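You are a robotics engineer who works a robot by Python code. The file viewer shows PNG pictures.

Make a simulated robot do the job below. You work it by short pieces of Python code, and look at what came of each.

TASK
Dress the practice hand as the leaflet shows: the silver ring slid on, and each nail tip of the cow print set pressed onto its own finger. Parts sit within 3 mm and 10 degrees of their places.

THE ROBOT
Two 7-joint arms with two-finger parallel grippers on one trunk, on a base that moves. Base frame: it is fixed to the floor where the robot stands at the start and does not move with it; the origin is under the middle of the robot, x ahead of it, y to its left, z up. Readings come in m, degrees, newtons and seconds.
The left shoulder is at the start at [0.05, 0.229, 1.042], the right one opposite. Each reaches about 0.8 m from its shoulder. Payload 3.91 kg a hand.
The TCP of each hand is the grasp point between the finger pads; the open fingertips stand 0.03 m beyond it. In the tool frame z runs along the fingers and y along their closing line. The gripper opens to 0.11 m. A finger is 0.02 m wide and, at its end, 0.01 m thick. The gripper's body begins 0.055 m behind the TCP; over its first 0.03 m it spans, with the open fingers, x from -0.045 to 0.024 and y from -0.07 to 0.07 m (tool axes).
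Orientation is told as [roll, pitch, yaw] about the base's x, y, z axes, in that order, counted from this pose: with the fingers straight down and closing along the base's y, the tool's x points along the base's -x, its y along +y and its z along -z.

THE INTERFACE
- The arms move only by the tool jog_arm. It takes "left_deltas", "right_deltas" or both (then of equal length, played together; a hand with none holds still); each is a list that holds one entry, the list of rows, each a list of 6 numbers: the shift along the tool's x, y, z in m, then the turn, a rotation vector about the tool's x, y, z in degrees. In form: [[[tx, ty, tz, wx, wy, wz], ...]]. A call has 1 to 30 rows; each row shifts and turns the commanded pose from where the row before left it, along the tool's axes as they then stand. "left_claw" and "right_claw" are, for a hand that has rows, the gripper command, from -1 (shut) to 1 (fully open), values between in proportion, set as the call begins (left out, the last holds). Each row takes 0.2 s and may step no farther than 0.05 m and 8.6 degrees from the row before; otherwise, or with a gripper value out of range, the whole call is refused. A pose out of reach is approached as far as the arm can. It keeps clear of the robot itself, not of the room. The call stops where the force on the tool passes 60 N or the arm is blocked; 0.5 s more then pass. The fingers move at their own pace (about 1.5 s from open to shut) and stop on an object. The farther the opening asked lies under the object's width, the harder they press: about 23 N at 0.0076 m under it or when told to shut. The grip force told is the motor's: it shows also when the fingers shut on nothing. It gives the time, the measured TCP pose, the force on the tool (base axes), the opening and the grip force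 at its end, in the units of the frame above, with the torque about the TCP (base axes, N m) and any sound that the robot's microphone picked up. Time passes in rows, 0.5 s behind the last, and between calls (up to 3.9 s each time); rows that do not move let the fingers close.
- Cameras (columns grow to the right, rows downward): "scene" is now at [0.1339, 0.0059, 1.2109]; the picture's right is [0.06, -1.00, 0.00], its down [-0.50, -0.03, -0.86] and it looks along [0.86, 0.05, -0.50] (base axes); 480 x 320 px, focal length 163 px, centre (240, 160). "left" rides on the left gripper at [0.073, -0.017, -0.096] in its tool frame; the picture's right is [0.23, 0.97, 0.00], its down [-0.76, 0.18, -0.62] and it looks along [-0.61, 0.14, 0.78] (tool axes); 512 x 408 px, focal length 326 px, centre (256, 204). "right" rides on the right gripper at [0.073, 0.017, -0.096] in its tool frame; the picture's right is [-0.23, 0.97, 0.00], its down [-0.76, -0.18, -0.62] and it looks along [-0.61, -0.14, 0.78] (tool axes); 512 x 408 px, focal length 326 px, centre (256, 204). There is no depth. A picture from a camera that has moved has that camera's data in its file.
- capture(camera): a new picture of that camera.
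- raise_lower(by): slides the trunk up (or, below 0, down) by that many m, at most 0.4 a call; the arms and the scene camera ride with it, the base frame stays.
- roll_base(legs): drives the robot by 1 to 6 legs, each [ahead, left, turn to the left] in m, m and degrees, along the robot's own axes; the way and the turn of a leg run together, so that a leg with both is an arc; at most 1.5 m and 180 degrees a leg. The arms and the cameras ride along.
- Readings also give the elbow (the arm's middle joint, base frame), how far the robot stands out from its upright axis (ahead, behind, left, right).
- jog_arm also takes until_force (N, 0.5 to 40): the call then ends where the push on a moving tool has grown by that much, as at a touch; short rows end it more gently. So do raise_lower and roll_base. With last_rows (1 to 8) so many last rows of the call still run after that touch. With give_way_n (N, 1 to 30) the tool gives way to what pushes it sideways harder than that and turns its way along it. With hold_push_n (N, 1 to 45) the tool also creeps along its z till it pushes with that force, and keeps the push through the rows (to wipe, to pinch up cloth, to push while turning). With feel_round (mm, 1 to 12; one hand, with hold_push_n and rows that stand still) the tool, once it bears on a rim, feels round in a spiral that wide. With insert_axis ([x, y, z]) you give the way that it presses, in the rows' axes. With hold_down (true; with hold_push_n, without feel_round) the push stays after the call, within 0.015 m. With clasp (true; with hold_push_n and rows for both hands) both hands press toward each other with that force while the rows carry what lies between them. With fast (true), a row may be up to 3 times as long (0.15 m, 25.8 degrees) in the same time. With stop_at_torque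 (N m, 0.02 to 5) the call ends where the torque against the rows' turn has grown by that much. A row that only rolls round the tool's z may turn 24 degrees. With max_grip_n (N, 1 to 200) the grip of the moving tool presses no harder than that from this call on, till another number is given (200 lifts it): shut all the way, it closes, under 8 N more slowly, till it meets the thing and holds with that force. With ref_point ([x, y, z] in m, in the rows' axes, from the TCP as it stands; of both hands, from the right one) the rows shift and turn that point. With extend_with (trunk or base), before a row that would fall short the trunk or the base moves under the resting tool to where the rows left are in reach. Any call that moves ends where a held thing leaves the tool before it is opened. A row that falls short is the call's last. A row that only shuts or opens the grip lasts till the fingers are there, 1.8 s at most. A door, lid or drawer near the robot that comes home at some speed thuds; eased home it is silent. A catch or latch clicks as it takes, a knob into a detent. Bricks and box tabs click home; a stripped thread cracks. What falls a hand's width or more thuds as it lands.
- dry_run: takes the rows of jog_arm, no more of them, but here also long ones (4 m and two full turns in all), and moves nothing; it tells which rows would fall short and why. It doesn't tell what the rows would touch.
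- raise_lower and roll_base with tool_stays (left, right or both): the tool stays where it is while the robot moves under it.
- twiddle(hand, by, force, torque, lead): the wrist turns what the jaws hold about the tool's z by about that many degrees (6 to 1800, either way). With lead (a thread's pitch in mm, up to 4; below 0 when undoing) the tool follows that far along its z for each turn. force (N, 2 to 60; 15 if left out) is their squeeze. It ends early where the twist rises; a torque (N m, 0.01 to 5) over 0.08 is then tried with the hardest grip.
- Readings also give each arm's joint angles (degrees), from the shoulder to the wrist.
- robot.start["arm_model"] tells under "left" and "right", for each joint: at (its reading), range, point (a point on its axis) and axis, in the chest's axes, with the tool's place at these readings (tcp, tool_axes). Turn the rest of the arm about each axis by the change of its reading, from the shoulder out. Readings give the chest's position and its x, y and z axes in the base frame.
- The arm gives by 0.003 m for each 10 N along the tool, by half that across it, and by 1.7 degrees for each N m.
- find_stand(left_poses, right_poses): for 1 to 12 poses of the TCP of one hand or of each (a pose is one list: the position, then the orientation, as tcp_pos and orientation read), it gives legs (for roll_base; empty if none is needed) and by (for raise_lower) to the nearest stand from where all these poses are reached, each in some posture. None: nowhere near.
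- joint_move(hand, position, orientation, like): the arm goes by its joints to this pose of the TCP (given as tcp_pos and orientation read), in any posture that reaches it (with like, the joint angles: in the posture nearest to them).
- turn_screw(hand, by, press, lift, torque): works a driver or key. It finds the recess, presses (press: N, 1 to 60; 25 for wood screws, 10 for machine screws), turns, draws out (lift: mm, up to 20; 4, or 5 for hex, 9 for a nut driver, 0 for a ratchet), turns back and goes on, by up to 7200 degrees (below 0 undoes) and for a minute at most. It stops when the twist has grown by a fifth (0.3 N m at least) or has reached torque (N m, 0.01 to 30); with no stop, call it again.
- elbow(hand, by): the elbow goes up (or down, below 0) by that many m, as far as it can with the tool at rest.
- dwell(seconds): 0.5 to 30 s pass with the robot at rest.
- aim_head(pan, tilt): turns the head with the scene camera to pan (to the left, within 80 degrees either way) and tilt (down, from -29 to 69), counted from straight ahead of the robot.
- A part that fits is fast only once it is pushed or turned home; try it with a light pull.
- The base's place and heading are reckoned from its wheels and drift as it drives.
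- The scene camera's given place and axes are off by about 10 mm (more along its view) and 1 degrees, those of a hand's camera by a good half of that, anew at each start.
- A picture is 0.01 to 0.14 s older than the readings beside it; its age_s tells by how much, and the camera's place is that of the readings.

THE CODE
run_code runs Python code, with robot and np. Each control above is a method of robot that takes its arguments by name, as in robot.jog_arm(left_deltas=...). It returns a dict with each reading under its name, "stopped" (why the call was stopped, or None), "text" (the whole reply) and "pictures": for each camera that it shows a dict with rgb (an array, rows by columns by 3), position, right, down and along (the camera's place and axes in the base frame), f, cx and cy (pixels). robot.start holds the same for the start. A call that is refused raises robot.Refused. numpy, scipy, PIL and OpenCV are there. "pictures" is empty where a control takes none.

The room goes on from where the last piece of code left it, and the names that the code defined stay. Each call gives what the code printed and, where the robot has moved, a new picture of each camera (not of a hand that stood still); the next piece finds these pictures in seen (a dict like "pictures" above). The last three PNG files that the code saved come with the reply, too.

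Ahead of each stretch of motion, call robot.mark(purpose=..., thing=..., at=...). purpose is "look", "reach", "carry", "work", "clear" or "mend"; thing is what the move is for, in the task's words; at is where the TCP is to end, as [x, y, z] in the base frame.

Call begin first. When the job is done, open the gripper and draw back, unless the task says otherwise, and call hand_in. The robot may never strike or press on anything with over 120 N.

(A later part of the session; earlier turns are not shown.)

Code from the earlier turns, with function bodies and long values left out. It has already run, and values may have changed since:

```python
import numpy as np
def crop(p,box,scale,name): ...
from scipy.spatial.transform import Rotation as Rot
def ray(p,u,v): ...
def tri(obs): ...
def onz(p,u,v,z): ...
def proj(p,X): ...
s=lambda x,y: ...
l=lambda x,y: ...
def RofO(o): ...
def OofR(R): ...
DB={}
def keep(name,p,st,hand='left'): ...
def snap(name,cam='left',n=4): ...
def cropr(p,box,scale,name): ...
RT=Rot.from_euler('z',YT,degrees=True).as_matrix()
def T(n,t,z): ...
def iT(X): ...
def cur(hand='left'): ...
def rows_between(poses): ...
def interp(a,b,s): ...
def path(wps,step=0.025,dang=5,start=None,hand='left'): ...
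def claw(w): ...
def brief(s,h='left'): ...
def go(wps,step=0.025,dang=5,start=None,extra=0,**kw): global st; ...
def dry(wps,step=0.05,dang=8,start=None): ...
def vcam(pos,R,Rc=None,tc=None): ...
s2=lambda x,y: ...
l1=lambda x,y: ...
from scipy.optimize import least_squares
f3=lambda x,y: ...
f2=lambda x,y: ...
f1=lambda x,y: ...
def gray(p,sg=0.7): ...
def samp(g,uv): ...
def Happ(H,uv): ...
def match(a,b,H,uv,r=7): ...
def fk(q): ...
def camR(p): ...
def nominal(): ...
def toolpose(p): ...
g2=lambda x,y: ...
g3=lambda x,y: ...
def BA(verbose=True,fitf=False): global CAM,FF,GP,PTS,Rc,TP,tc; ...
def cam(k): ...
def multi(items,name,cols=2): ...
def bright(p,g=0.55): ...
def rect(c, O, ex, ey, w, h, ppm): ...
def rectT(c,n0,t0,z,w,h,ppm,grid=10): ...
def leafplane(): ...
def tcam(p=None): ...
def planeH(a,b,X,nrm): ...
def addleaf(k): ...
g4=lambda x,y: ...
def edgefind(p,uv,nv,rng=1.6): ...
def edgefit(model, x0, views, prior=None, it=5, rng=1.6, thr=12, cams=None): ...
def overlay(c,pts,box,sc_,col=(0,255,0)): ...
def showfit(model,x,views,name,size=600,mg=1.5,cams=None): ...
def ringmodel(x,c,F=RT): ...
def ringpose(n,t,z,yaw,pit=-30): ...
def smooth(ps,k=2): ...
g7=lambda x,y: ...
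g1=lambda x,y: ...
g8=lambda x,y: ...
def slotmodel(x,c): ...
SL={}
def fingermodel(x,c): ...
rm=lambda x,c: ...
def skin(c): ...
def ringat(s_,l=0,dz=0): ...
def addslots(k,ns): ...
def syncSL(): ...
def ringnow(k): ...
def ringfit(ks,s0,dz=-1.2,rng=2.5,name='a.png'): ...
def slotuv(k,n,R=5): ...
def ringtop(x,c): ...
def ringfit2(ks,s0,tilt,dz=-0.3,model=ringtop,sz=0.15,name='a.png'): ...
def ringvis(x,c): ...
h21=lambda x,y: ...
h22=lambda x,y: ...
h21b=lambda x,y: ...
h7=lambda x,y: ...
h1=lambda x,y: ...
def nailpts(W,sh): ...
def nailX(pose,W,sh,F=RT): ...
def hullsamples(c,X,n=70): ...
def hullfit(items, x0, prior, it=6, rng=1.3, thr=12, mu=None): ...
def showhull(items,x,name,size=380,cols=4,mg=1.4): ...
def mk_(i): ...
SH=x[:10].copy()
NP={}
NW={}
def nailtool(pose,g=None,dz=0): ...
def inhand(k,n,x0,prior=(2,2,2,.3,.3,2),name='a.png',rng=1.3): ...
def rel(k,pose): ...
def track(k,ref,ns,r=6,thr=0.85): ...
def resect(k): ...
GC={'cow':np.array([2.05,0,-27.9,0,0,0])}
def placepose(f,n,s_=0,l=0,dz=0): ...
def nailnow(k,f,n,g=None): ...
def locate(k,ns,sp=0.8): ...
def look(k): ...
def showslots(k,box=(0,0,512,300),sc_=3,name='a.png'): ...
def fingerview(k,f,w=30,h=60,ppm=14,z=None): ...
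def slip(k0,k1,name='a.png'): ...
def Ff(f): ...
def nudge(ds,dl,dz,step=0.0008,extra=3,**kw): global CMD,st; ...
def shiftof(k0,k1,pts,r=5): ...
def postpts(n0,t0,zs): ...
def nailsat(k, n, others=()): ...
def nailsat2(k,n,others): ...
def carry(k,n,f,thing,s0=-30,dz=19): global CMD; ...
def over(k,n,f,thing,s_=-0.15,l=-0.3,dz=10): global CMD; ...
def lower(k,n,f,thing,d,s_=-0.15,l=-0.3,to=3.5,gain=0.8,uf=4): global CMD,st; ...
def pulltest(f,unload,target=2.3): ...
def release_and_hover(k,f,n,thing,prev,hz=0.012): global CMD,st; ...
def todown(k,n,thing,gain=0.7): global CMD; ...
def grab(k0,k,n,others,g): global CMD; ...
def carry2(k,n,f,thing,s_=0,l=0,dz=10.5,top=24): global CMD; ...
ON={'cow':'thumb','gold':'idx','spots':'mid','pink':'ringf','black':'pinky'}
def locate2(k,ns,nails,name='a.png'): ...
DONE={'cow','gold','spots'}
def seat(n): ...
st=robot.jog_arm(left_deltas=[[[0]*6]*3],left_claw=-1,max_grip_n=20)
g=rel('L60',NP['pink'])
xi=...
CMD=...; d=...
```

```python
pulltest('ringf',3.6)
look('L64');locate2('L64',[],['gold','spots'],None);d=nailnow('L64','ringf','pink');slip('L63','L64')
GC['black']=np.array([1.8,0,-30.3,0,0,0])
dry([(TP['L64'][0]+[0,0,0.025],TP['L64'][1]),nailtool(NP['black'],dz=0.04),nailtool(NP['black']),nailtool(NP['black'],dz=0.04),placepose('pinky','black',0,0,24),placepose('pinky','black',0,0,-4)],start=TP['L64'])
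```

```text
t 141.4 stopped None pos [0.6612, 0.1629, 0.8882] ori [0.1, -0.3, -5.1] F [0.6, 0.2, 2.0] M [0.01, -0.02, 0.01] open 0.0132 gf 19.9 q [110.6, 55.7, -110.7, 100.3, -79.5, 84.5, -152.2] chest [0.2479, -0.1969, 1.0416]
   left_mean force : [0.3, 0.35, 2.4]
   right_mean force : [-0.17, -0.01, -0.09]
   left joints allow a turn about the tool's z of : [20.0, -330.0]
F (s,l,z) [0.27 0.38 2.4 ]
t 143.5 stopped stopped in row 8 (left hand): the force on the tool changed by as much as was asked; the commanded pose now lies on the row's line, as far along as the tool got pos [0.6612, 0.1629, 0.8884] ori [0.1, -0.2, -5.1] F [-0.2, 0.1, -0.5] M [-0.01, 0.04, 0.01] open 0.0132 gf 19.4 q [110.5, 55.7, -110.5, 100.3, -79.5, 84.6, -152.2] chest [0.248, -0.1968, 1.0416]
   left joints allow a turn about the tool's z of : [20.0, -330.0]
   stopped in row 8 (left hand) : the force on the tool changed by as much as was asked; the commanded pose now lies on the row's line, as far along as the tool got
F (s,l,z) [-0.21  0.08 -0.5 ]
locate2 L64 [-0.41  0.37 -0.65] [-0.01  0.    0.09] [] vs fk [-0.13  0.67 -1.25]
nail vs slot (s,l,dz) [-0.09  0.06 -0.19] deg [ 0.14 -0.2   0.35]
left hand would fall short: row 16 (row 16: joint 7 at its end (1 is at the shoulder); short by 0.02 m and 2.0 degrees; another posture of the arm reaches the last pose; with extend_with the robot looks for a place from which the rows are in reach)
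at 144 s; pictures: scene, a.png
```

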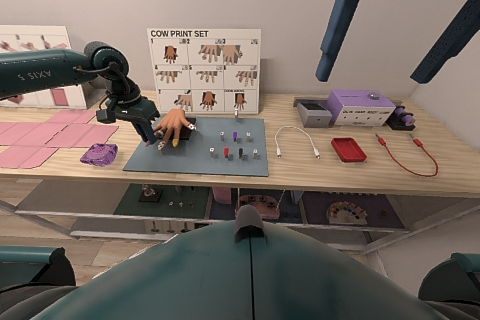

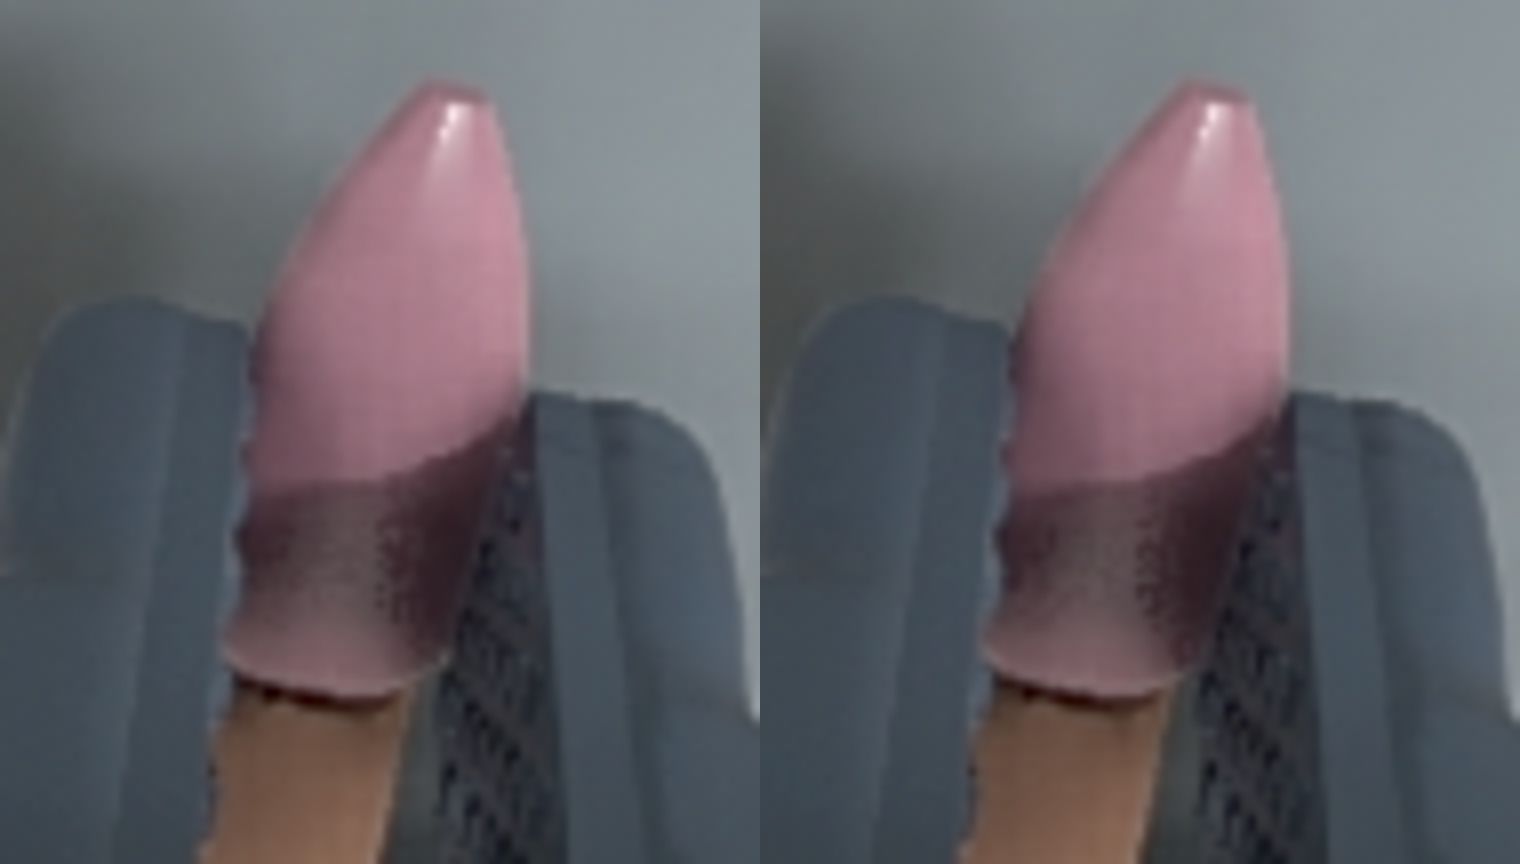

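```python
DONE.add('pink')
def ik(P,R,q3,q0):
    def res(q):
        q=np.r_[q[:2],q3,q[2:]];p,r=fk(q);return np.r_[(p-P)*1e3,Rot.from_matrix(r@R.T).as_rotvec(degrees=True)*3]
    o=least_squares(res,np.r_[q0[:2],q0[3:]]);return np.r_[o.x[:2],q3,o.x[2:]].round(1),round(o.cost,3)
P,R=placepose('pinky','black')
for sh_ in (0,0.1,0.15):
    for q3 in (-130,-120,-110,-100,-90,-80):print(sh_,ik(P-T(0,sh_,0),R,q3,np.array(st['left_joint angles'])))
print(robot.find_stand(left_poses=[list(P)+list(OofR(R)),list(P+[0,0,0.03])+list(OofR(R))])['text'])
```

```text
0 (array([ 121.8,   49.8, -130. ,   90.6,  -69.6,   76. , -181.4]), np.float64(0.0))
0 (array([ 115.4,   52.6, -120. ,   90.6,  -74.8,   80.9, -179.8]), np.float64(0.0))
0 (array([ 108.7,   54.5, -110. ,   90.6,  -79.3,   85.3, -178.8]), np.float64(0.0))
0 (array([ 101.6,   55.5, -100. ,   90.6,  -83.4,   89.6, -178.1]), np.float64(0.0))
0 (array([  94.5,   55.9,  -90. ,   90.6,  -87.4,   93.7, -177.8]), np.float64(0.0))
0 (array([  87.4,   55.5,  -80. ,   90.6,  -91.4,   97.9, -177.8]), np.float64(0.0))
0.1 (array([ 121.8,   36.7, -130. ,   92.9,  -64.5,   71. , -169.7]), np.float64(0.0))
0.1 (array([ 115.4,   40.2, -120. ,   92.9,  -71. ,   76.8, -167.2]), np.float64(0.0))
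0.1 (array([ 108.6,   42.6, -110. ,   92.9,  -76.6,   82.4, -165.6]), np.float64(0.0))
0.1 (array([ 101.6,   43.9, -100. ,   92.9,  -81.8,   87.7, -164.5]), np.float64(0.0))
0.1 (array([  94.5,   44.4,  -90. ,   92.9,  -86.6,   93. , -164. ]), np.float64(0.0))
0.1 (array([  87.4,   43.9,  -80. ,   92.9,  -91.5,   98.3, -163.9]), np.float64(0.0))
0.15 (array([ 121.8,   29. , -130. ,   91.7,  -61.1,   68.6, -165.3]), np.float64(0.0))
0.15 (array([ 115.4,   32.9, -120. ,   91.7,  -68.6,   74.9, -162.2]), np.float64(0.0))
0.15 (array([ 108.6,   35.5, -110. ,   91.7,  -75. ,   80.9, -160.2]), np.float64(0.0))
0.15 (array([ 101.6,   37. , -100. ,   91.7,  -80.8,   86.8, -158.9]), np.float64(0.0))
0.15 (array([  94.5,   37.5,  -90. ,   91.7,  -86.3,   92.6, -158.3]), np.float64(0.0))
0.15 (array([  87.4,   37. ,  -80. ,   91.7,  -91.8,   98.5, -158.2]), np.float64(0.0))
legs: []
by: 0.0
at 144 s; pictures: scene
```

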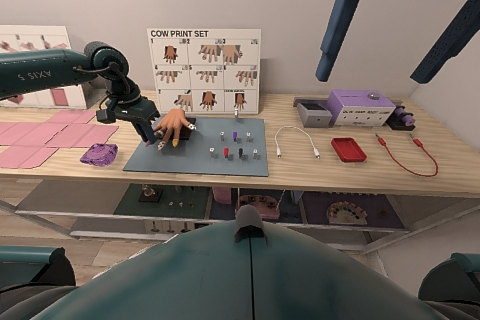

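```python
release_and_hover('L64','ringf','black',"black nail tip","pink nail tip")
look('L65');locate2('L65',['pcow','pspots','pgold','ppink'],['black','red']);print(rel('L65',NP['black']));showslots('L65',name='b.png')
```

```text
t 145.1 stopped None pos [0.6618, 0.1636, 0.8988] ori [-0.1, -0.4, -5.6] F [0.2, 0.9, 0.0] M [0.0, -0.02, -0.03] open 0.0248 gf 0.1 q [111.6, 55.7, -109.7, 100.0, -78.6, 86.2, -152.9] chest [0.248, -0.1968, 1.0416]
   left joints allow a turn about the tool's z of : [20.0, -330.0]
t 149.0 stopped None pos [0.6921, -0.1121, 0.883] ori [0.0, 0.1, 7.9] F [-0.9, 0.2, -0.4] M [-0.01, -0.01, 0.02] open 0.0248 gf 0.2 q [107.1, 14.2, -106.0, 90.3, -73.1, 78.7, -109.2] chest [0.248, -0.1967, 1.0412]
   left joints allow a turn about the tool's z of : [60.0, -300.0]
   err mm [-1.489  -0.2094  2.2628] deg [-0.0142  0.099  -0.5   ]
locate L65 [('pcow', 59), ('pspots', 86)] [-0.27 -0.5  -0.71] [ 0.    0.   -0.05] [ 0. -0. -0.  0.] vs fk [ 0.12  0.66 -1.5 ] vs cmd [-1.86 -0.19  1.36]
locate2 L65 [-0.16 -0.13 -0.53] [-0.   -0.   -0.04] [-0.  -0.  -0.1  0.1] vs fk [ 0.08  0.68 -1.47]
[  3.9345   0.2598 -43.6825   0.0188  -0.058    0.529 ]
at 149 s; pictures: scene, left, a.png, b.png
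```

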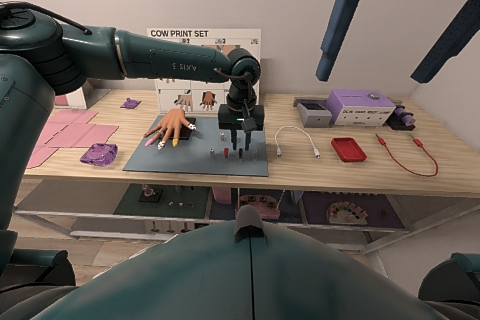

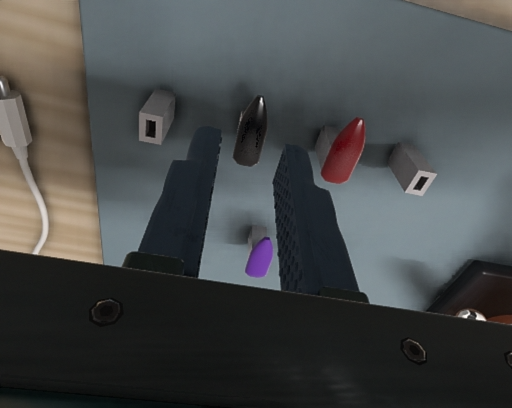

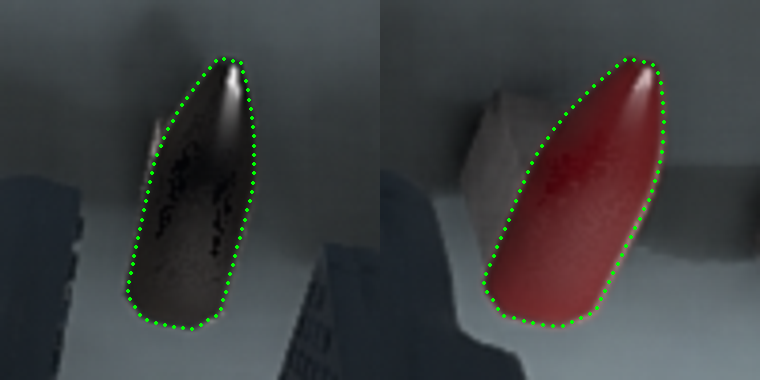

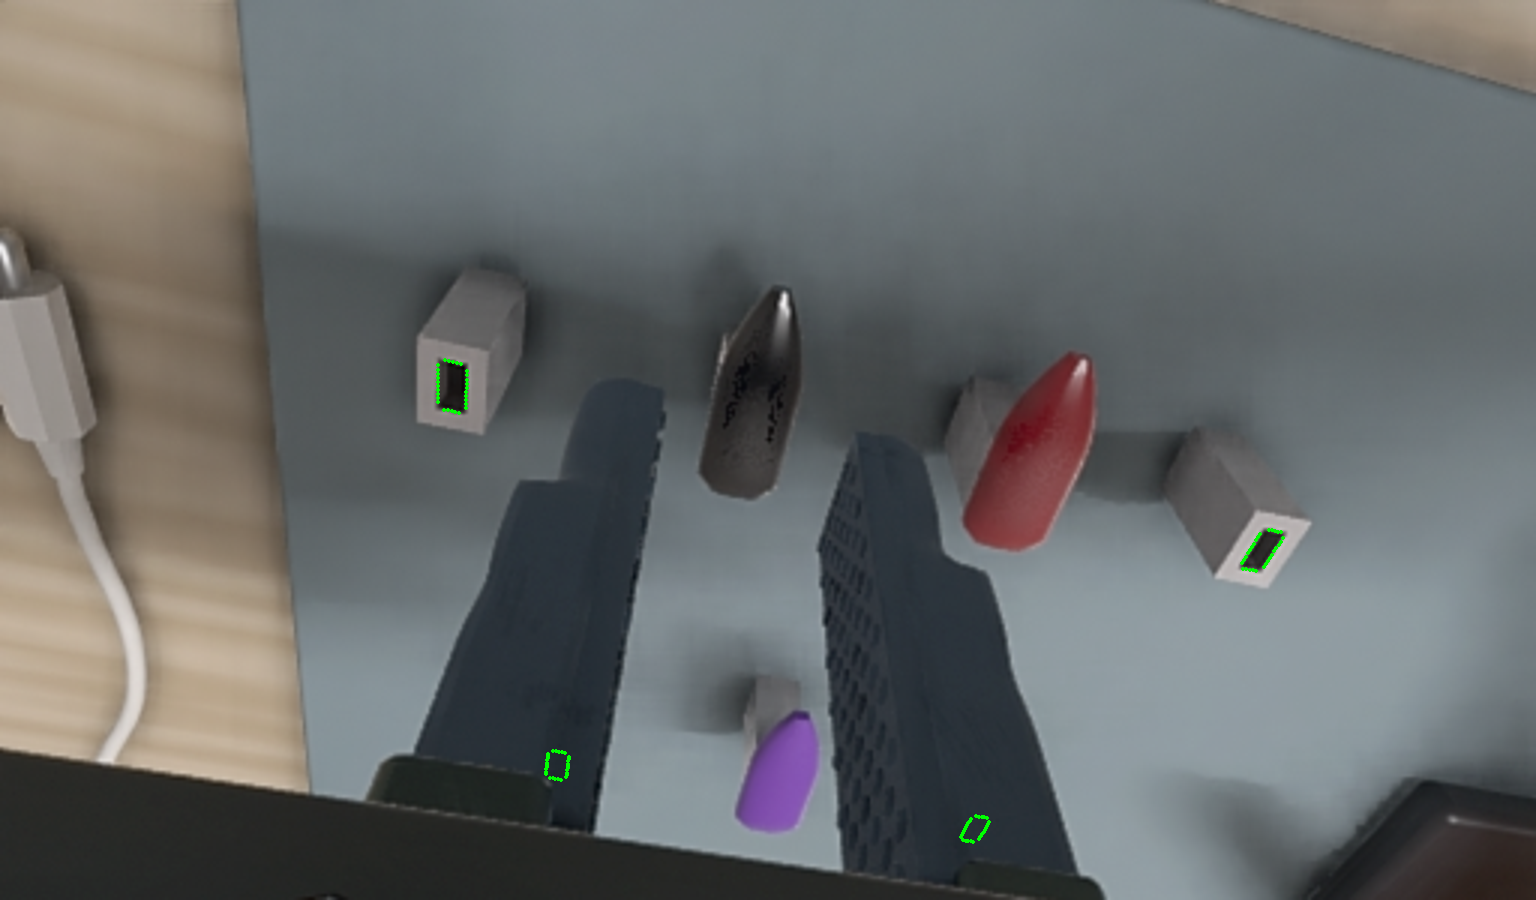

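```python
todown('L65','black',"black nail tip",gain=0.85)
look('L66');locate2('L66',['pcow','pspots'],['black','red']);g=rel('L66',NP['black']);print(g)
xi=inhand('L66','black',g,prior=(1,1,.2,.3,.3,2),name='b.png')
def grab2(k0,k,n,g):
    global CMD
    CMD=TP[k0];dz=g[2]+30.3
    nudge(0,0.6*g[1] if abs(g[1])>0.3 else 0,0.7*dz if abs(dz)>0.35 else 0,extra=3,left_claw=-1,max_grip_n=20)
    look(k);locate2(k,['pcow','pspots'],['red'],None);g=rel(k,NP[n]);print(g)
    return inhand(k,n,np.r_[g[0],0,g[2],0,0,0],prior=(.5,.2,.2,.5,.5,.5),name='b.png',rng=1.0)
if abs(g[2]+30.3)<0.9 and abs(g[1])<0.9: xi=grab2('L66','L67','black',g)
```

```text
t 150.3 stopped None pos [0.694, -0.1121, 0.8682] ori [0.1, 0.2, 8.3] F [-0.2, 0.3, 0.4] M [-0.02, -0.01, -0.01] open 0.0248 gf 0.0 q [105.7, 13.9, -106.8, 89.9, -74.3, 77.6, -108.7] chest [0.248, -0.1968, 1.0412]
   left joints allow a turn about the tool's z of : [60.0, -300.0]
   err mm [ 0.411  -0.2094 -0.5372] deg [ 0.0699  0.2124 -0.1002]
locate L66 [('pcow', 55), ('pspots', 90)] [-0.22 -1.   -0.34] [-0.02 -0.    0.03] [-0.  0. -0. -0.] vs fk [ 0.14  0.14 -1.48] vs cmd [ 0.4  -0.72 -0.41]
locate2 L66 [-0.11 -0.66 -0.35] [-0.01 -0.01  0.04] [-0.   0.  -0.1 -0. ] vs fk [ 0.12  0.14 -1.47]
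[  1.6707   0.7021 -29.9026  -0.021   -0.1321   0.0337]
in hand L66 [  1.67   0.57 -29.8   -0.04  -0.07  -0.65] sd [0.12 0.06 0.18 0.3  0.28 0.22] 0.26
t 151.9 stopped None pos [0.6943, -0.1115, 0.8702] ori [0.1, 0.2, 8.3] F [0.7, 0.2, 0.0] M [0.01, 0.04, 0.03] open 0.0118 gf 18.3 q [105.8, 14.0, -106.7, 90.0, -74.2, 77.7, -108.8] chest [0.248, -0.1968, 1.0412]
   left_mean force : [-0.04, 0.11, 0.24]
   right_mean force : [-0.14, 0.18, 0.08]
   left joints allow a turn about the tool's z of : [60.0, -300.0]
locate L67 [('pcow', 57), ('pspots', 89)] [-0.68 -0.16 -0.58] [-0.01  0.    0.01] [ 0. -0. -0. -0.] vs fk [ 0.36  0.56 -1.69] vs cmd [-0.11  0.25  0.69]
locate2 L67 [-0.25 -0.01 -0.53] [-0.02 -0.01  0.  ] [ 0.   0.  -0.1 -0. ] vs fk [ 0.32  0.57 -1.64]
[  1.8217   0.0039 -30.9272  -0.0421  -0.1074   0.0249]
in hand L67 [  2.13   0.09 -30.87  -0.04   0.17   0.78] sd [0.12 0.06 0.18 0.49 0.43 0.2 ] 0.19
at 152 s; pictures: scene, left, a.png, b.png
```

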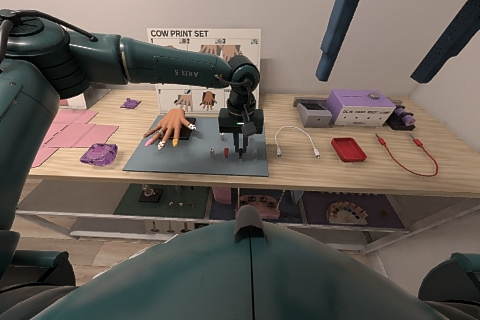

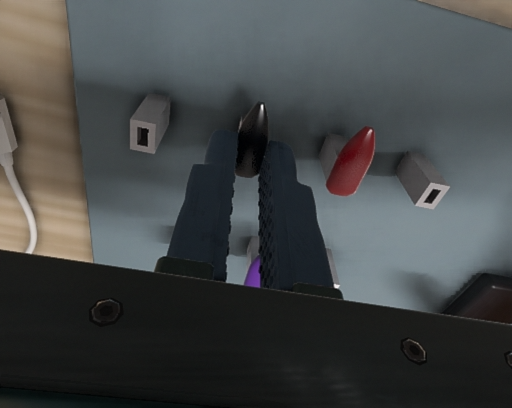

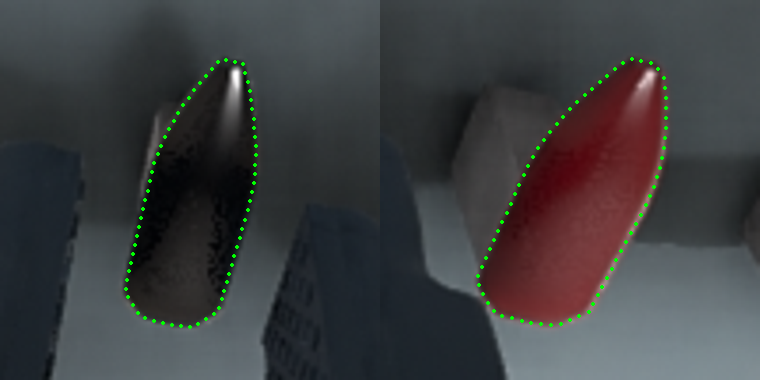

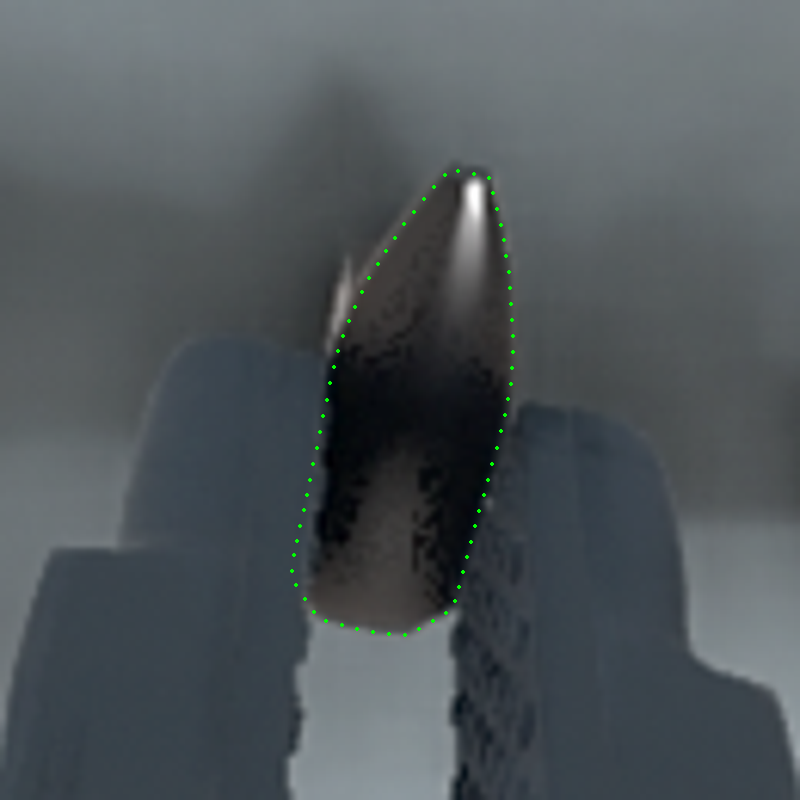

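```python
GC['black']=np.array([1.9,0.03,-30.9,0,0,0])
CMD=TP['L67'];up=(CMD[0]+[0,0,0.012],CMD[1]);up2=(CMD[0]+[0,0,0.043],CMD[1])
robot.mark(purpose="carry",thing="black nail tip",at=list(up2[0]+T(0,0.13,0)))
go([up+(0.004,),up2+(0.009,)],start=CMD);CMD=up2
look('L68');locate2('L68',['pcow','pspots'],['red'],None)
xi=inhand('L68','black',GC['black'],prior=(.5,.2,.2,.5,.5,.5),name='b.png',rng=1.0)
if st['left_opening']>0.0105 and st['stopped'] is None:
    st=robot.roll_base(legs=[[0,0.13,0]]);brief(st);print(st['robot x, y, heading'],st['chest axes'])
    CMD=cur();look('L69');showslots('L69')
```

```text
t 154.0 stopped None pos [0.694, -0.111, 0.9124] ori [0.1, 0.2, 8.3] F [0.1, 0.0, 0.7] M [-0.03, -0.01, 0.01] open 0.0118 gf 18.3 q [109.2, 14.5, -103.6, 89.0, -71.0, 82.2, -109.8] chest [0.248, -0.1968, 1.0412]
   left joints allow a turn about the tool's z of : [60.0, -310.0]
   err mm [0.1735 0.8816 0.0322] deg [ 0.0439  0.1    -0.0753]
locate L68 [('pcow', 61), ('pspots', 86)] [ 0.06 -0.09 -0.77] [-0.01 -0.    0.04] [ 0.  0. -0. -0.] vs fk [ 0.25  0.35 -1.62] vs cmd [ 0.13  0.59 -0.53]
locate2 L68 [ 0.03 -0.08 -0.56] [-0.02 -0.01  0.04] [ 0.   0.1 -0.1  0. ] vs fk [ 0.18  0.36 -1.54]
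in hand L68 [  1.9    0.16 -30.75  -0.24  -0.31   0.92] sd [0.12 0.06 0.18 0.49 0.43 0.2 ] 0.26
t 155.6 stopped None pos [0.6739, 0.0174, 0.913] ori [0.0, 0.2, 8.2] F [-0.4, 0.3, -0.3] M [-0.03, -0.01, 0.03] open 0.0117 gf 18.6 q [109.2, 14.6, -103.6, 89.1, -71.0, 82.2, -109.8] chest [0.2266, -0.0654, 1.0406]
[0.2284, -0.0675, 9.0] [[0.9875, 0.1578, 0.0], [-0.1578, 0.9875, -0.0009], [-0.0001, 0.0009, 1.0]]
at 156 s; pictures: scene, right, left, b.png, a.png
```

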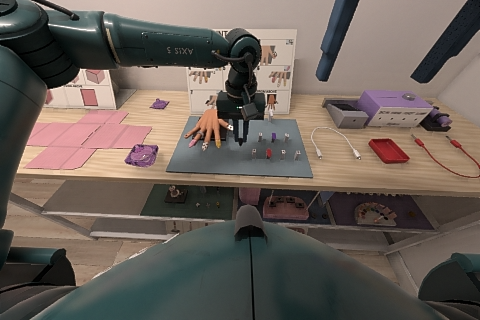

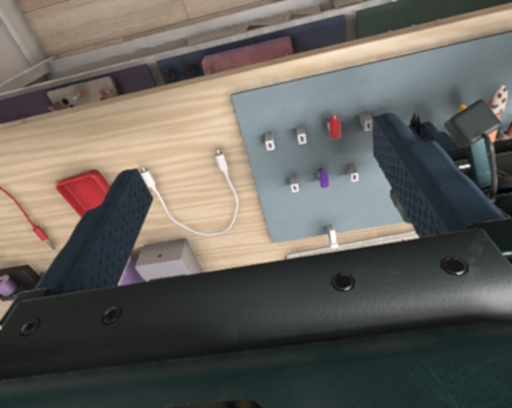

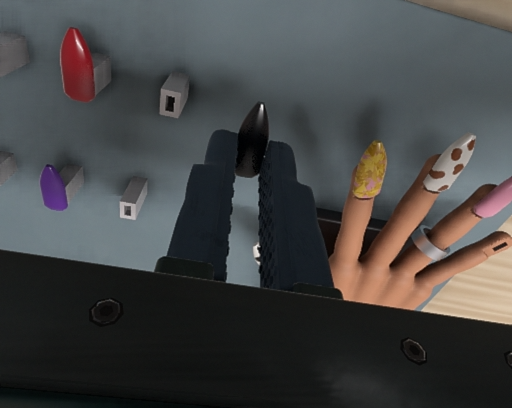

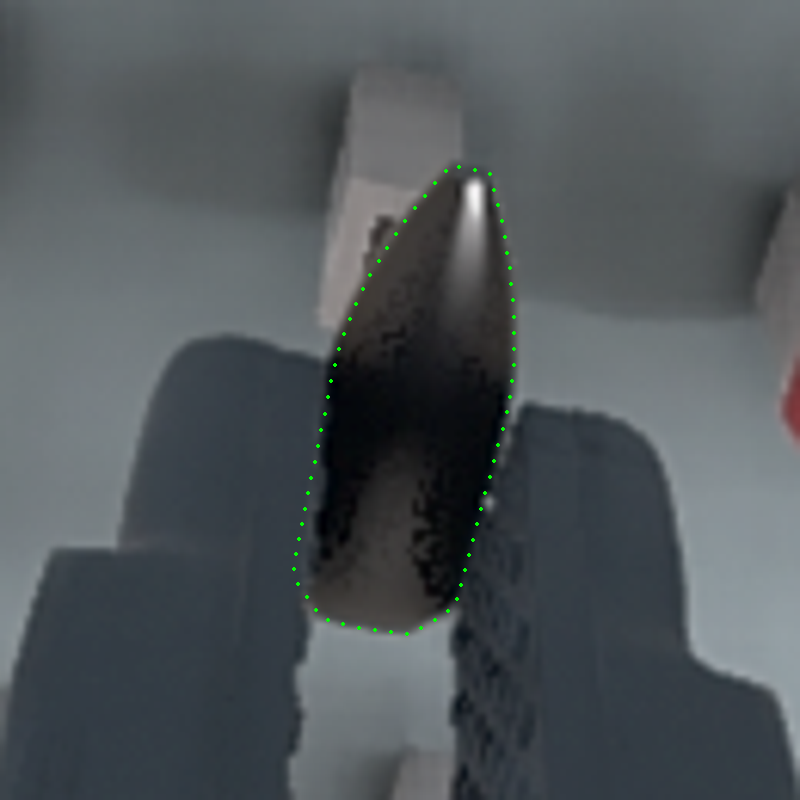

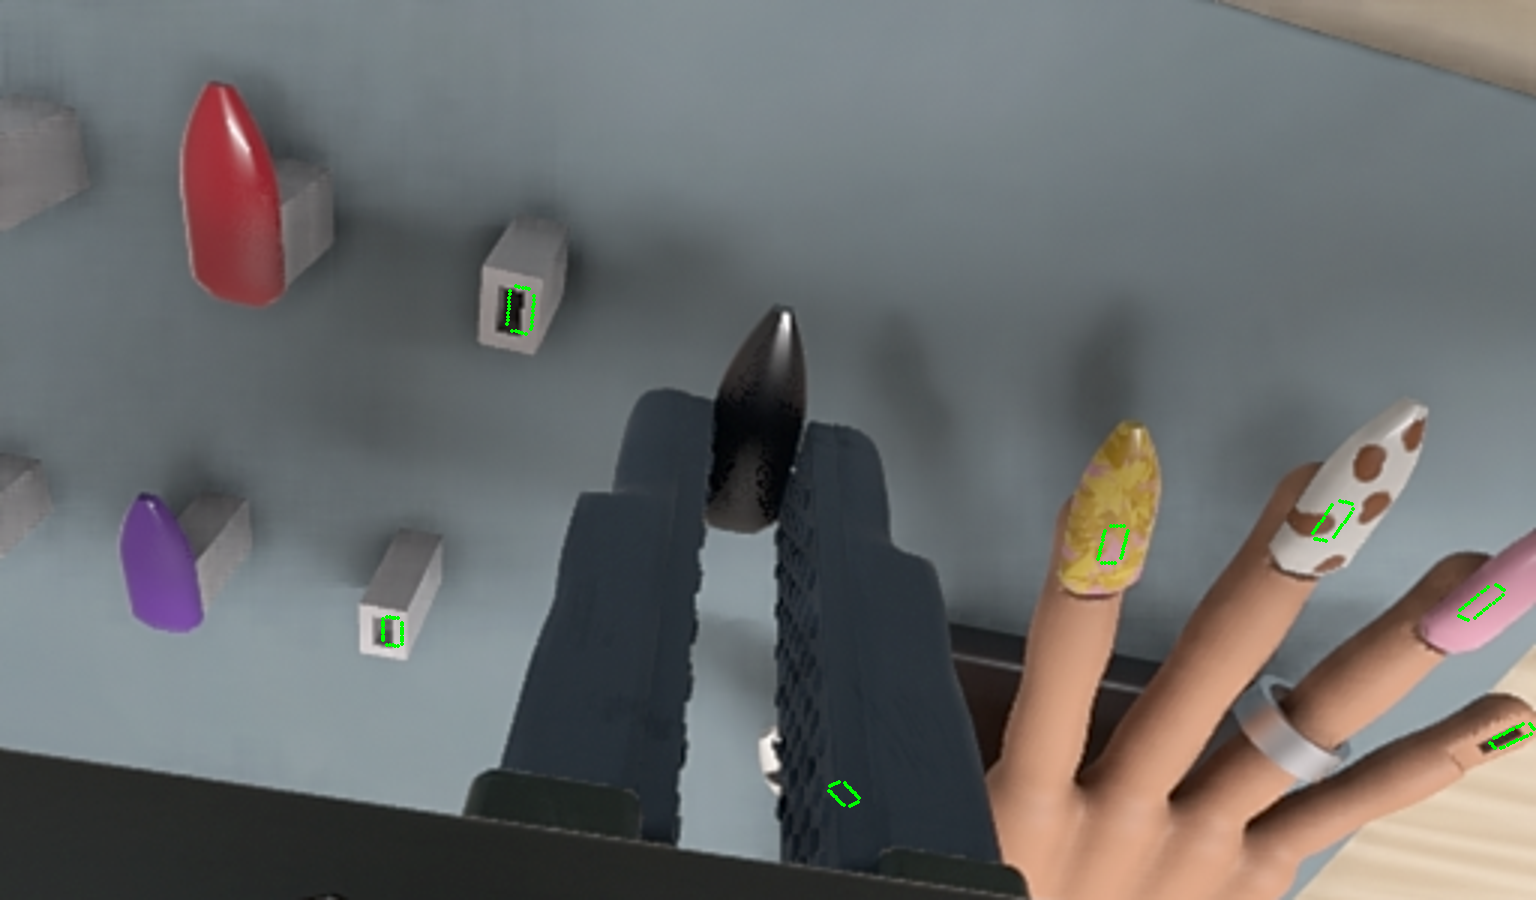

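```python
locate('L69',['pspots','ppink','pinky'],sp=3)
OFF2=TP['L69'][0]-toolpose(DB['L69'])[0];OFF2[2]=0
FKO=TP['L69'][0]-fk(DB['L69']['q'])[0]-T(0.18,0.36,-1.54)/1e3;FKO[2]=0;print(OFF2,FKO)
_tp=toolpose;_fk=fk
AFTER=set()
def toolpose(p):
    P,R=_tp(p);return (P+OFF2 if p.get('after') else P),R
def fk(q):
    P,R=_fk(q);return P+FKO,R
def look(k):
    p=snap(k);p['cmd']=CMD;p['after']=True;return p
DB['L69']['after']=True
locate2('L69',['pspots','ppink','pinky'],['gold','spots','red'],None)
CMD=TP['L69'];tp=placepose('pinky','black',0.2,0.1,24);hov=placepose('pinky','black',0.2,0.1,11.5)
wps=smooth(path([interp(CMD,tp,0.04)+(0.01,),interp(CMD,tp,0.95),placepose('pinky','black',0.2,0.1,15.5)+(0.008,)],start=CMD,step=0.022),1)+[hov+(0.0021,)]
r=robot.dry_run(left_deltas=[rows_between(path(wps+[placepose('pinky','black',0,0,-4)],0.05,8,CMD))]);print(r['text'])
if 'every row' in r['text']:
    robot.mark(purpose="carry",thing="black nail tip",at=list(hov[0]-OFF2))
    go(wps,start=CMD);CMD=hov
    look('L70');locate2('L70',[],['pink','spots','gold']);d=nailnow('L70','pinky','black')
    xi=inhand('L70','black',GC['black'],prior=(.5,.2,.2,.5,.5,.5),name='b.png',rng=1.0)
```

```text
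locate L69 [('pspots', 59), ('ppink', 72)] [-0.77  1.9  -0.04] [0.   0.   0.11] [-0.1 -0.   0.1  0. ] vs fk [  1.5  131.82  -0.92] vs cmd [-0.95  1.78 -0.51]
[-0.0011  0.0017  0.    ] [-0.0208  0.1298  0.    ]
locate L69 [('pspots', 59), ('ppink', 72), ('pinky', 91)] [-0.07  0.   -0.12] [-0.03 -0.01  0.18] [-0.   0.  -0.   0.   0.  -0.1] vs fk [ 0.11  0.36 -1.  ] vs cmd [-1.01  1.78 -0.59]
locate2 L69 [-0.11 -0.24 -0.13] [-0.03 -0.04  0.26] [0.3 0.2 0.1 0.1 0.  0.4] vs fk [ 0.03  0.17 -1.12]
every row is in reach
t 158.4 stopped None pos [0.6871, 0.1988, 0.9007] ori [0.2, 0.1, -23.6] F [0.4, -0.3, 0.0] M [0.01, -0.01, -0.01] open 0.0117 gf 18.7 q [106.4, 38.9, -104.4, 92.1, -77.4, 85.9, -161.5] chest [0.2267, -0.0658, 1.0403]
   left joints allow a turn about the tool's z of : [10.0, -340.0]
   err mm [ 0.1754 -0.2773  1.15  ] deg [ 0.2233  0.012  -0.2002]
locate2 L70 [ 0.09 -0.07 -0.63] [-0.    0.01  0.26] [] vs fk [-0.1   1.06 -1.34]
nail vs slot (s,l,dz) [-0.14  0.66 11.38] deg [0.16 0.11 0.1 ]
in hand L70 [  1.67   0.05 -30.79  -0.17  -0.13   0.96] sd [0.12 0.07 0.19 0.49 0.44 0.23] 0.21
at 158 s; pictures: scene, left, a.png, b.png
```

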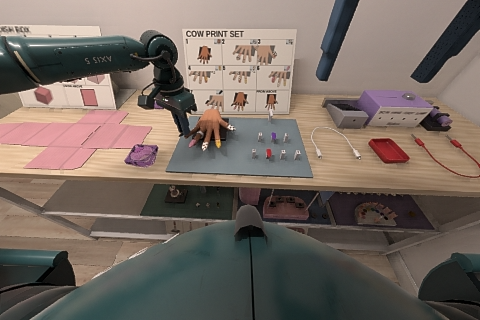

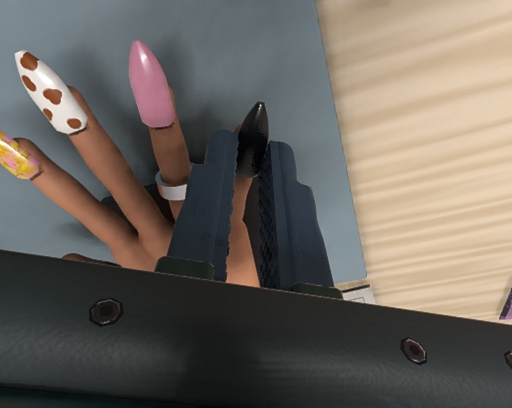

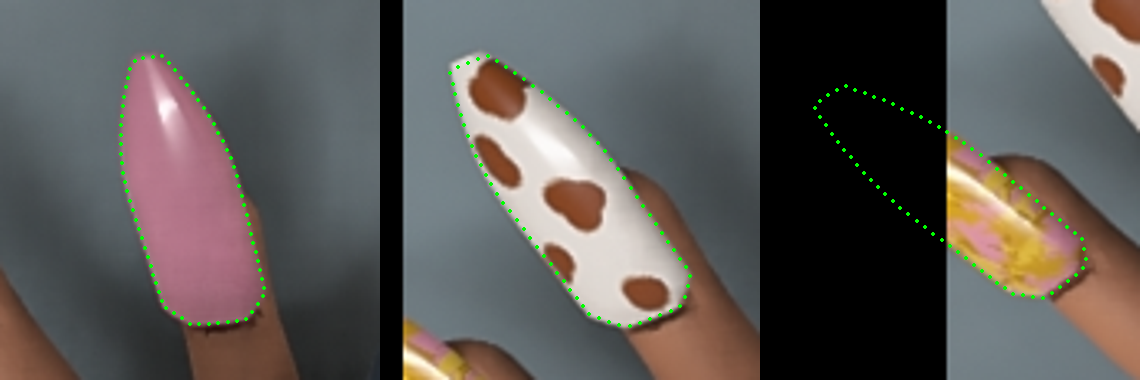

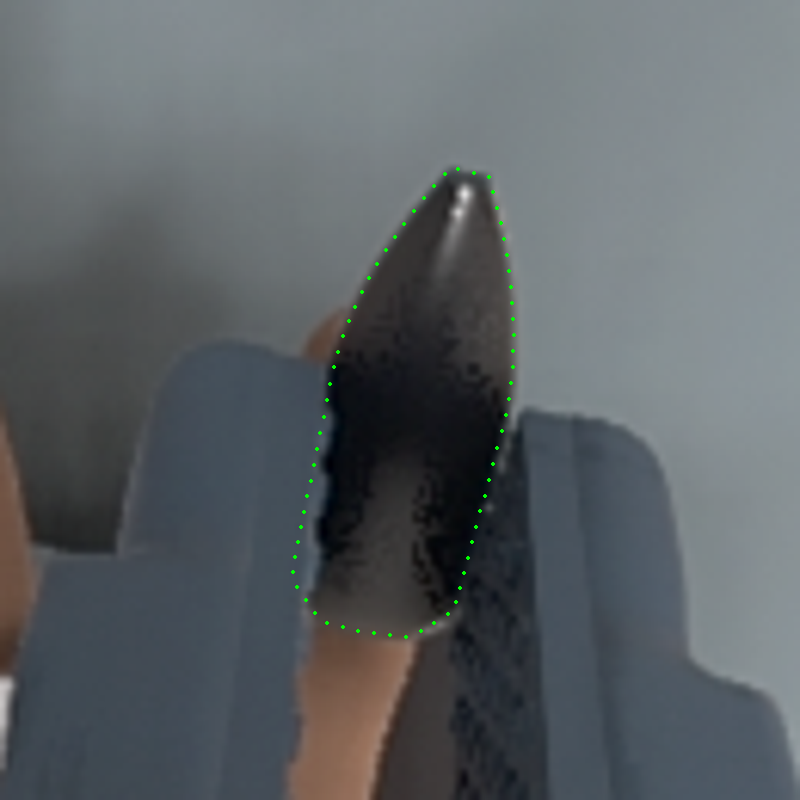

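```python
lower('L70','black','pinky',"black nail tip",d,s_=0.1,l=0.1,gain=0.6,to=3.5)
look('L71');locate2('L71',[],['pink','spots']);d=nailnow('L71','pinky','black');slip('L70','L71','b.png')
if d[2]<5.0:
    CMD=TP['L71'];F=Ff('pinky')
    nudge(float(np.clip(F[0]*.15,-.4,.4)),float(np.clip(F[1]*.15,-.4,.4)),-d[2]-3.9,step=0.001,extra=3,until_force=10);Ff('pinky')
    look('L72');locate2('L72',[],['pink','spots'],None);d=nailnow('L72','pinky','black');slip('L70','L72','b.png')
```

```text
t 160.5 stopped None pos [0.6874, 0.1972, 0.8937] ori [0.2, 0.0, -23.6] F [1.0, 1.3, 2.2] M [0.02, -0.02, -0.01] open 0.0117 gf 18.0 q [105.7, 38.9, -104.6, 92.3, -78.1, 85.1, -161.2] chest [0.2265, -0.0659, 1.0403]
   left joints allow a turn about the tool's z of : [10.0, -340.0]
F (s,l,z) [0.4  1.59 2.2 ]
locate2 L71 [-0.12 -0.36 -0.51] [-0.01  0.02  0.1 ] [] vs fk [-0.44  0.44 -1.79]
nail vs slot (s,l,dz) [ 0.65 -0.2   4.15] deg [ 0.15  0.06 -0.04]
F (s,l,z) [0.4  1.59 2.2 ]
t 163.1 stopped None pos [0.6893, 0.1976, 0.8877] ori [0.1, -0.1, -23.5] F [-0.9, 0.9, 8.4] M [0.01, 0.04, 0.0] open 0.0118 gf 19.2 q [105.1, 38.9, -104.7, 92.5, -78.6, 84.5, -161.1] chest [0.2246, -0.067, 1.0416]
   left_mean force : [-0.85, 0.12, 7.11]
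   right_mean force : [-0.45, -0.12, 0.01]
   left joints allow a turn about the tool's z of : [10.0, -340.0]
   heard : snap
F (s,l,z) [-0.83 -0.23  7.11]
locate2 L72 [-0.77 -0.28 -0.44] [-0.02  0.02  0.07] [] vs fk [-0.51  1.06 -1.64]
nail vs slot (s,l,dz) [ 0.67 -0.44 -1.16] deg [ 0.13 -0.08 -0.06]
at 163 s; pictures: scene, left, a.png, b.png
```

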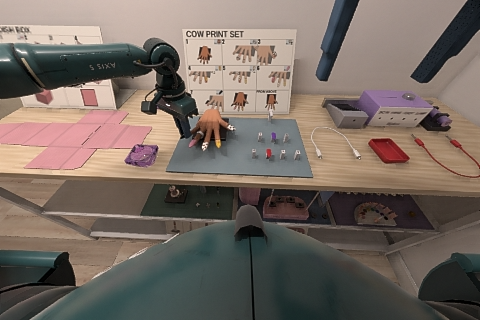

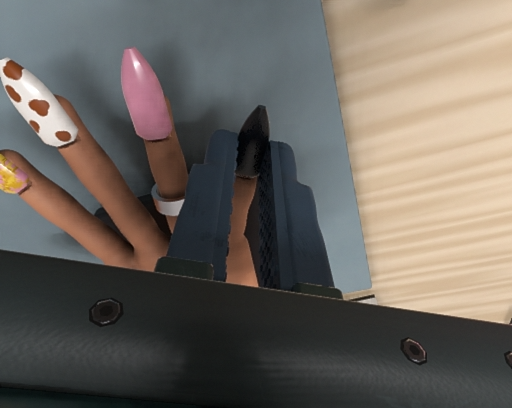

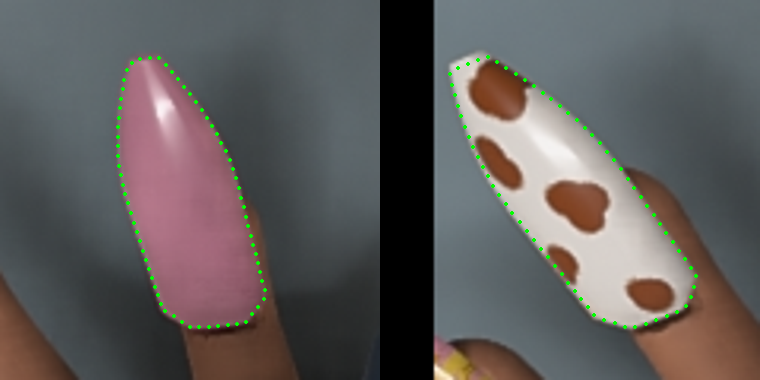

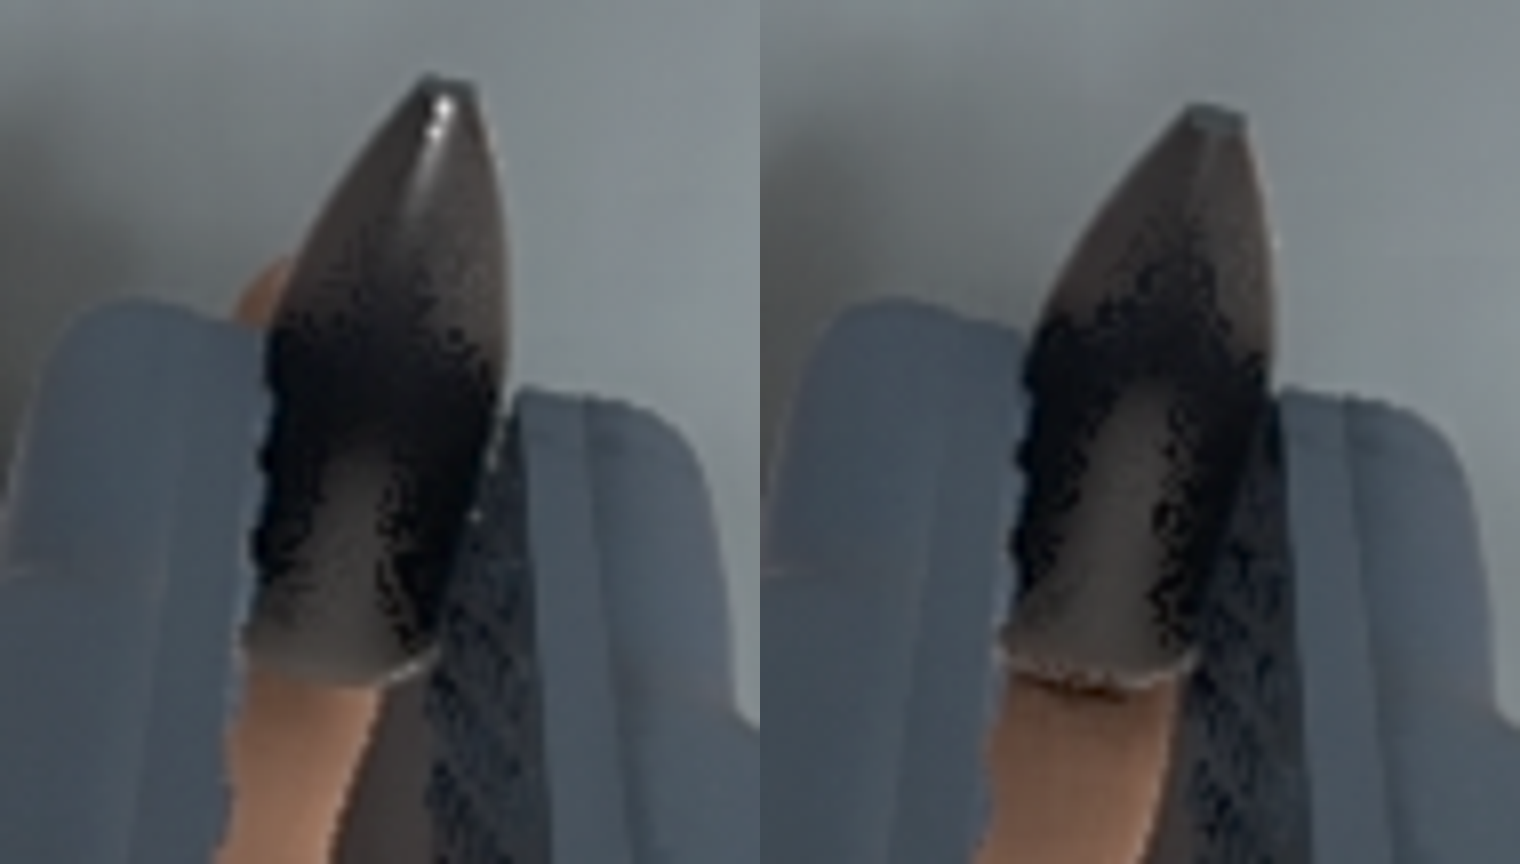

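```python
def worldfit(ks,n,prior=(1,.6,1,3,8,3),name='a.png',x0=None):
    xs=SL[ON[n]];An=RT@Rot.from_euler('z',xs[3],degrees=True).as_matrix()
    it=[(cam(k),lambda x:nailX(x,NW[n],SH,An)+T(*xs[:3])/1e3) for k in ks]
    x,sd,md=hullfit(it,np.zeros(6) if x0 is None else x0,np.array(prior,float),mu=np.zeros(6));print(n,'s,l,dz,roll,pitch,yaw',x.round(2),'sd',sd.round(2),round(md,2))
    if name:
        for c,_ in it:c['rgb']=bright(c,.7)['rgb']
        showhull(it,x,name,size=700)
    return x
worldfit(['L72'],'black')
for k in ['L70','L71','L72']:inhand(k,'black',GC['black'],prior=(.7,.3,.7,2,8,2),name=None)
slip('L71','L72','b.png')
snap('S3','scene');crop(DB['S3'],(160,100,250,165),14,'c.png')
```

```text
black s,l,dz,roll,pitch,yaw [ 0.22 -0.01  0.27 -0.8   5.1   1.72] sd [0.38 0.11 0.64 1.83 0.85 0.3 ] 0.19
in hand L70 [  1.55   0.13 -30.24  -1.46  -0.56   1.46] sd [0.29 0.1  0.49 1.54 1.05 0.27] 0.2
in hand L71 [  1.3    0.15 -30.39  -1.29   1.38   1.7 ] sd [0.29 0.1  0.48 1.51 1.01 0.27] 0.18
in hand L72 [  1.85   0.36 -30.24  -0.97   4.53   1.08] sd [0.3  0.1  0.51 1.52 0.75 0.33] 0.22
at 163 s; pictures: a.png, b.png, c.png
```

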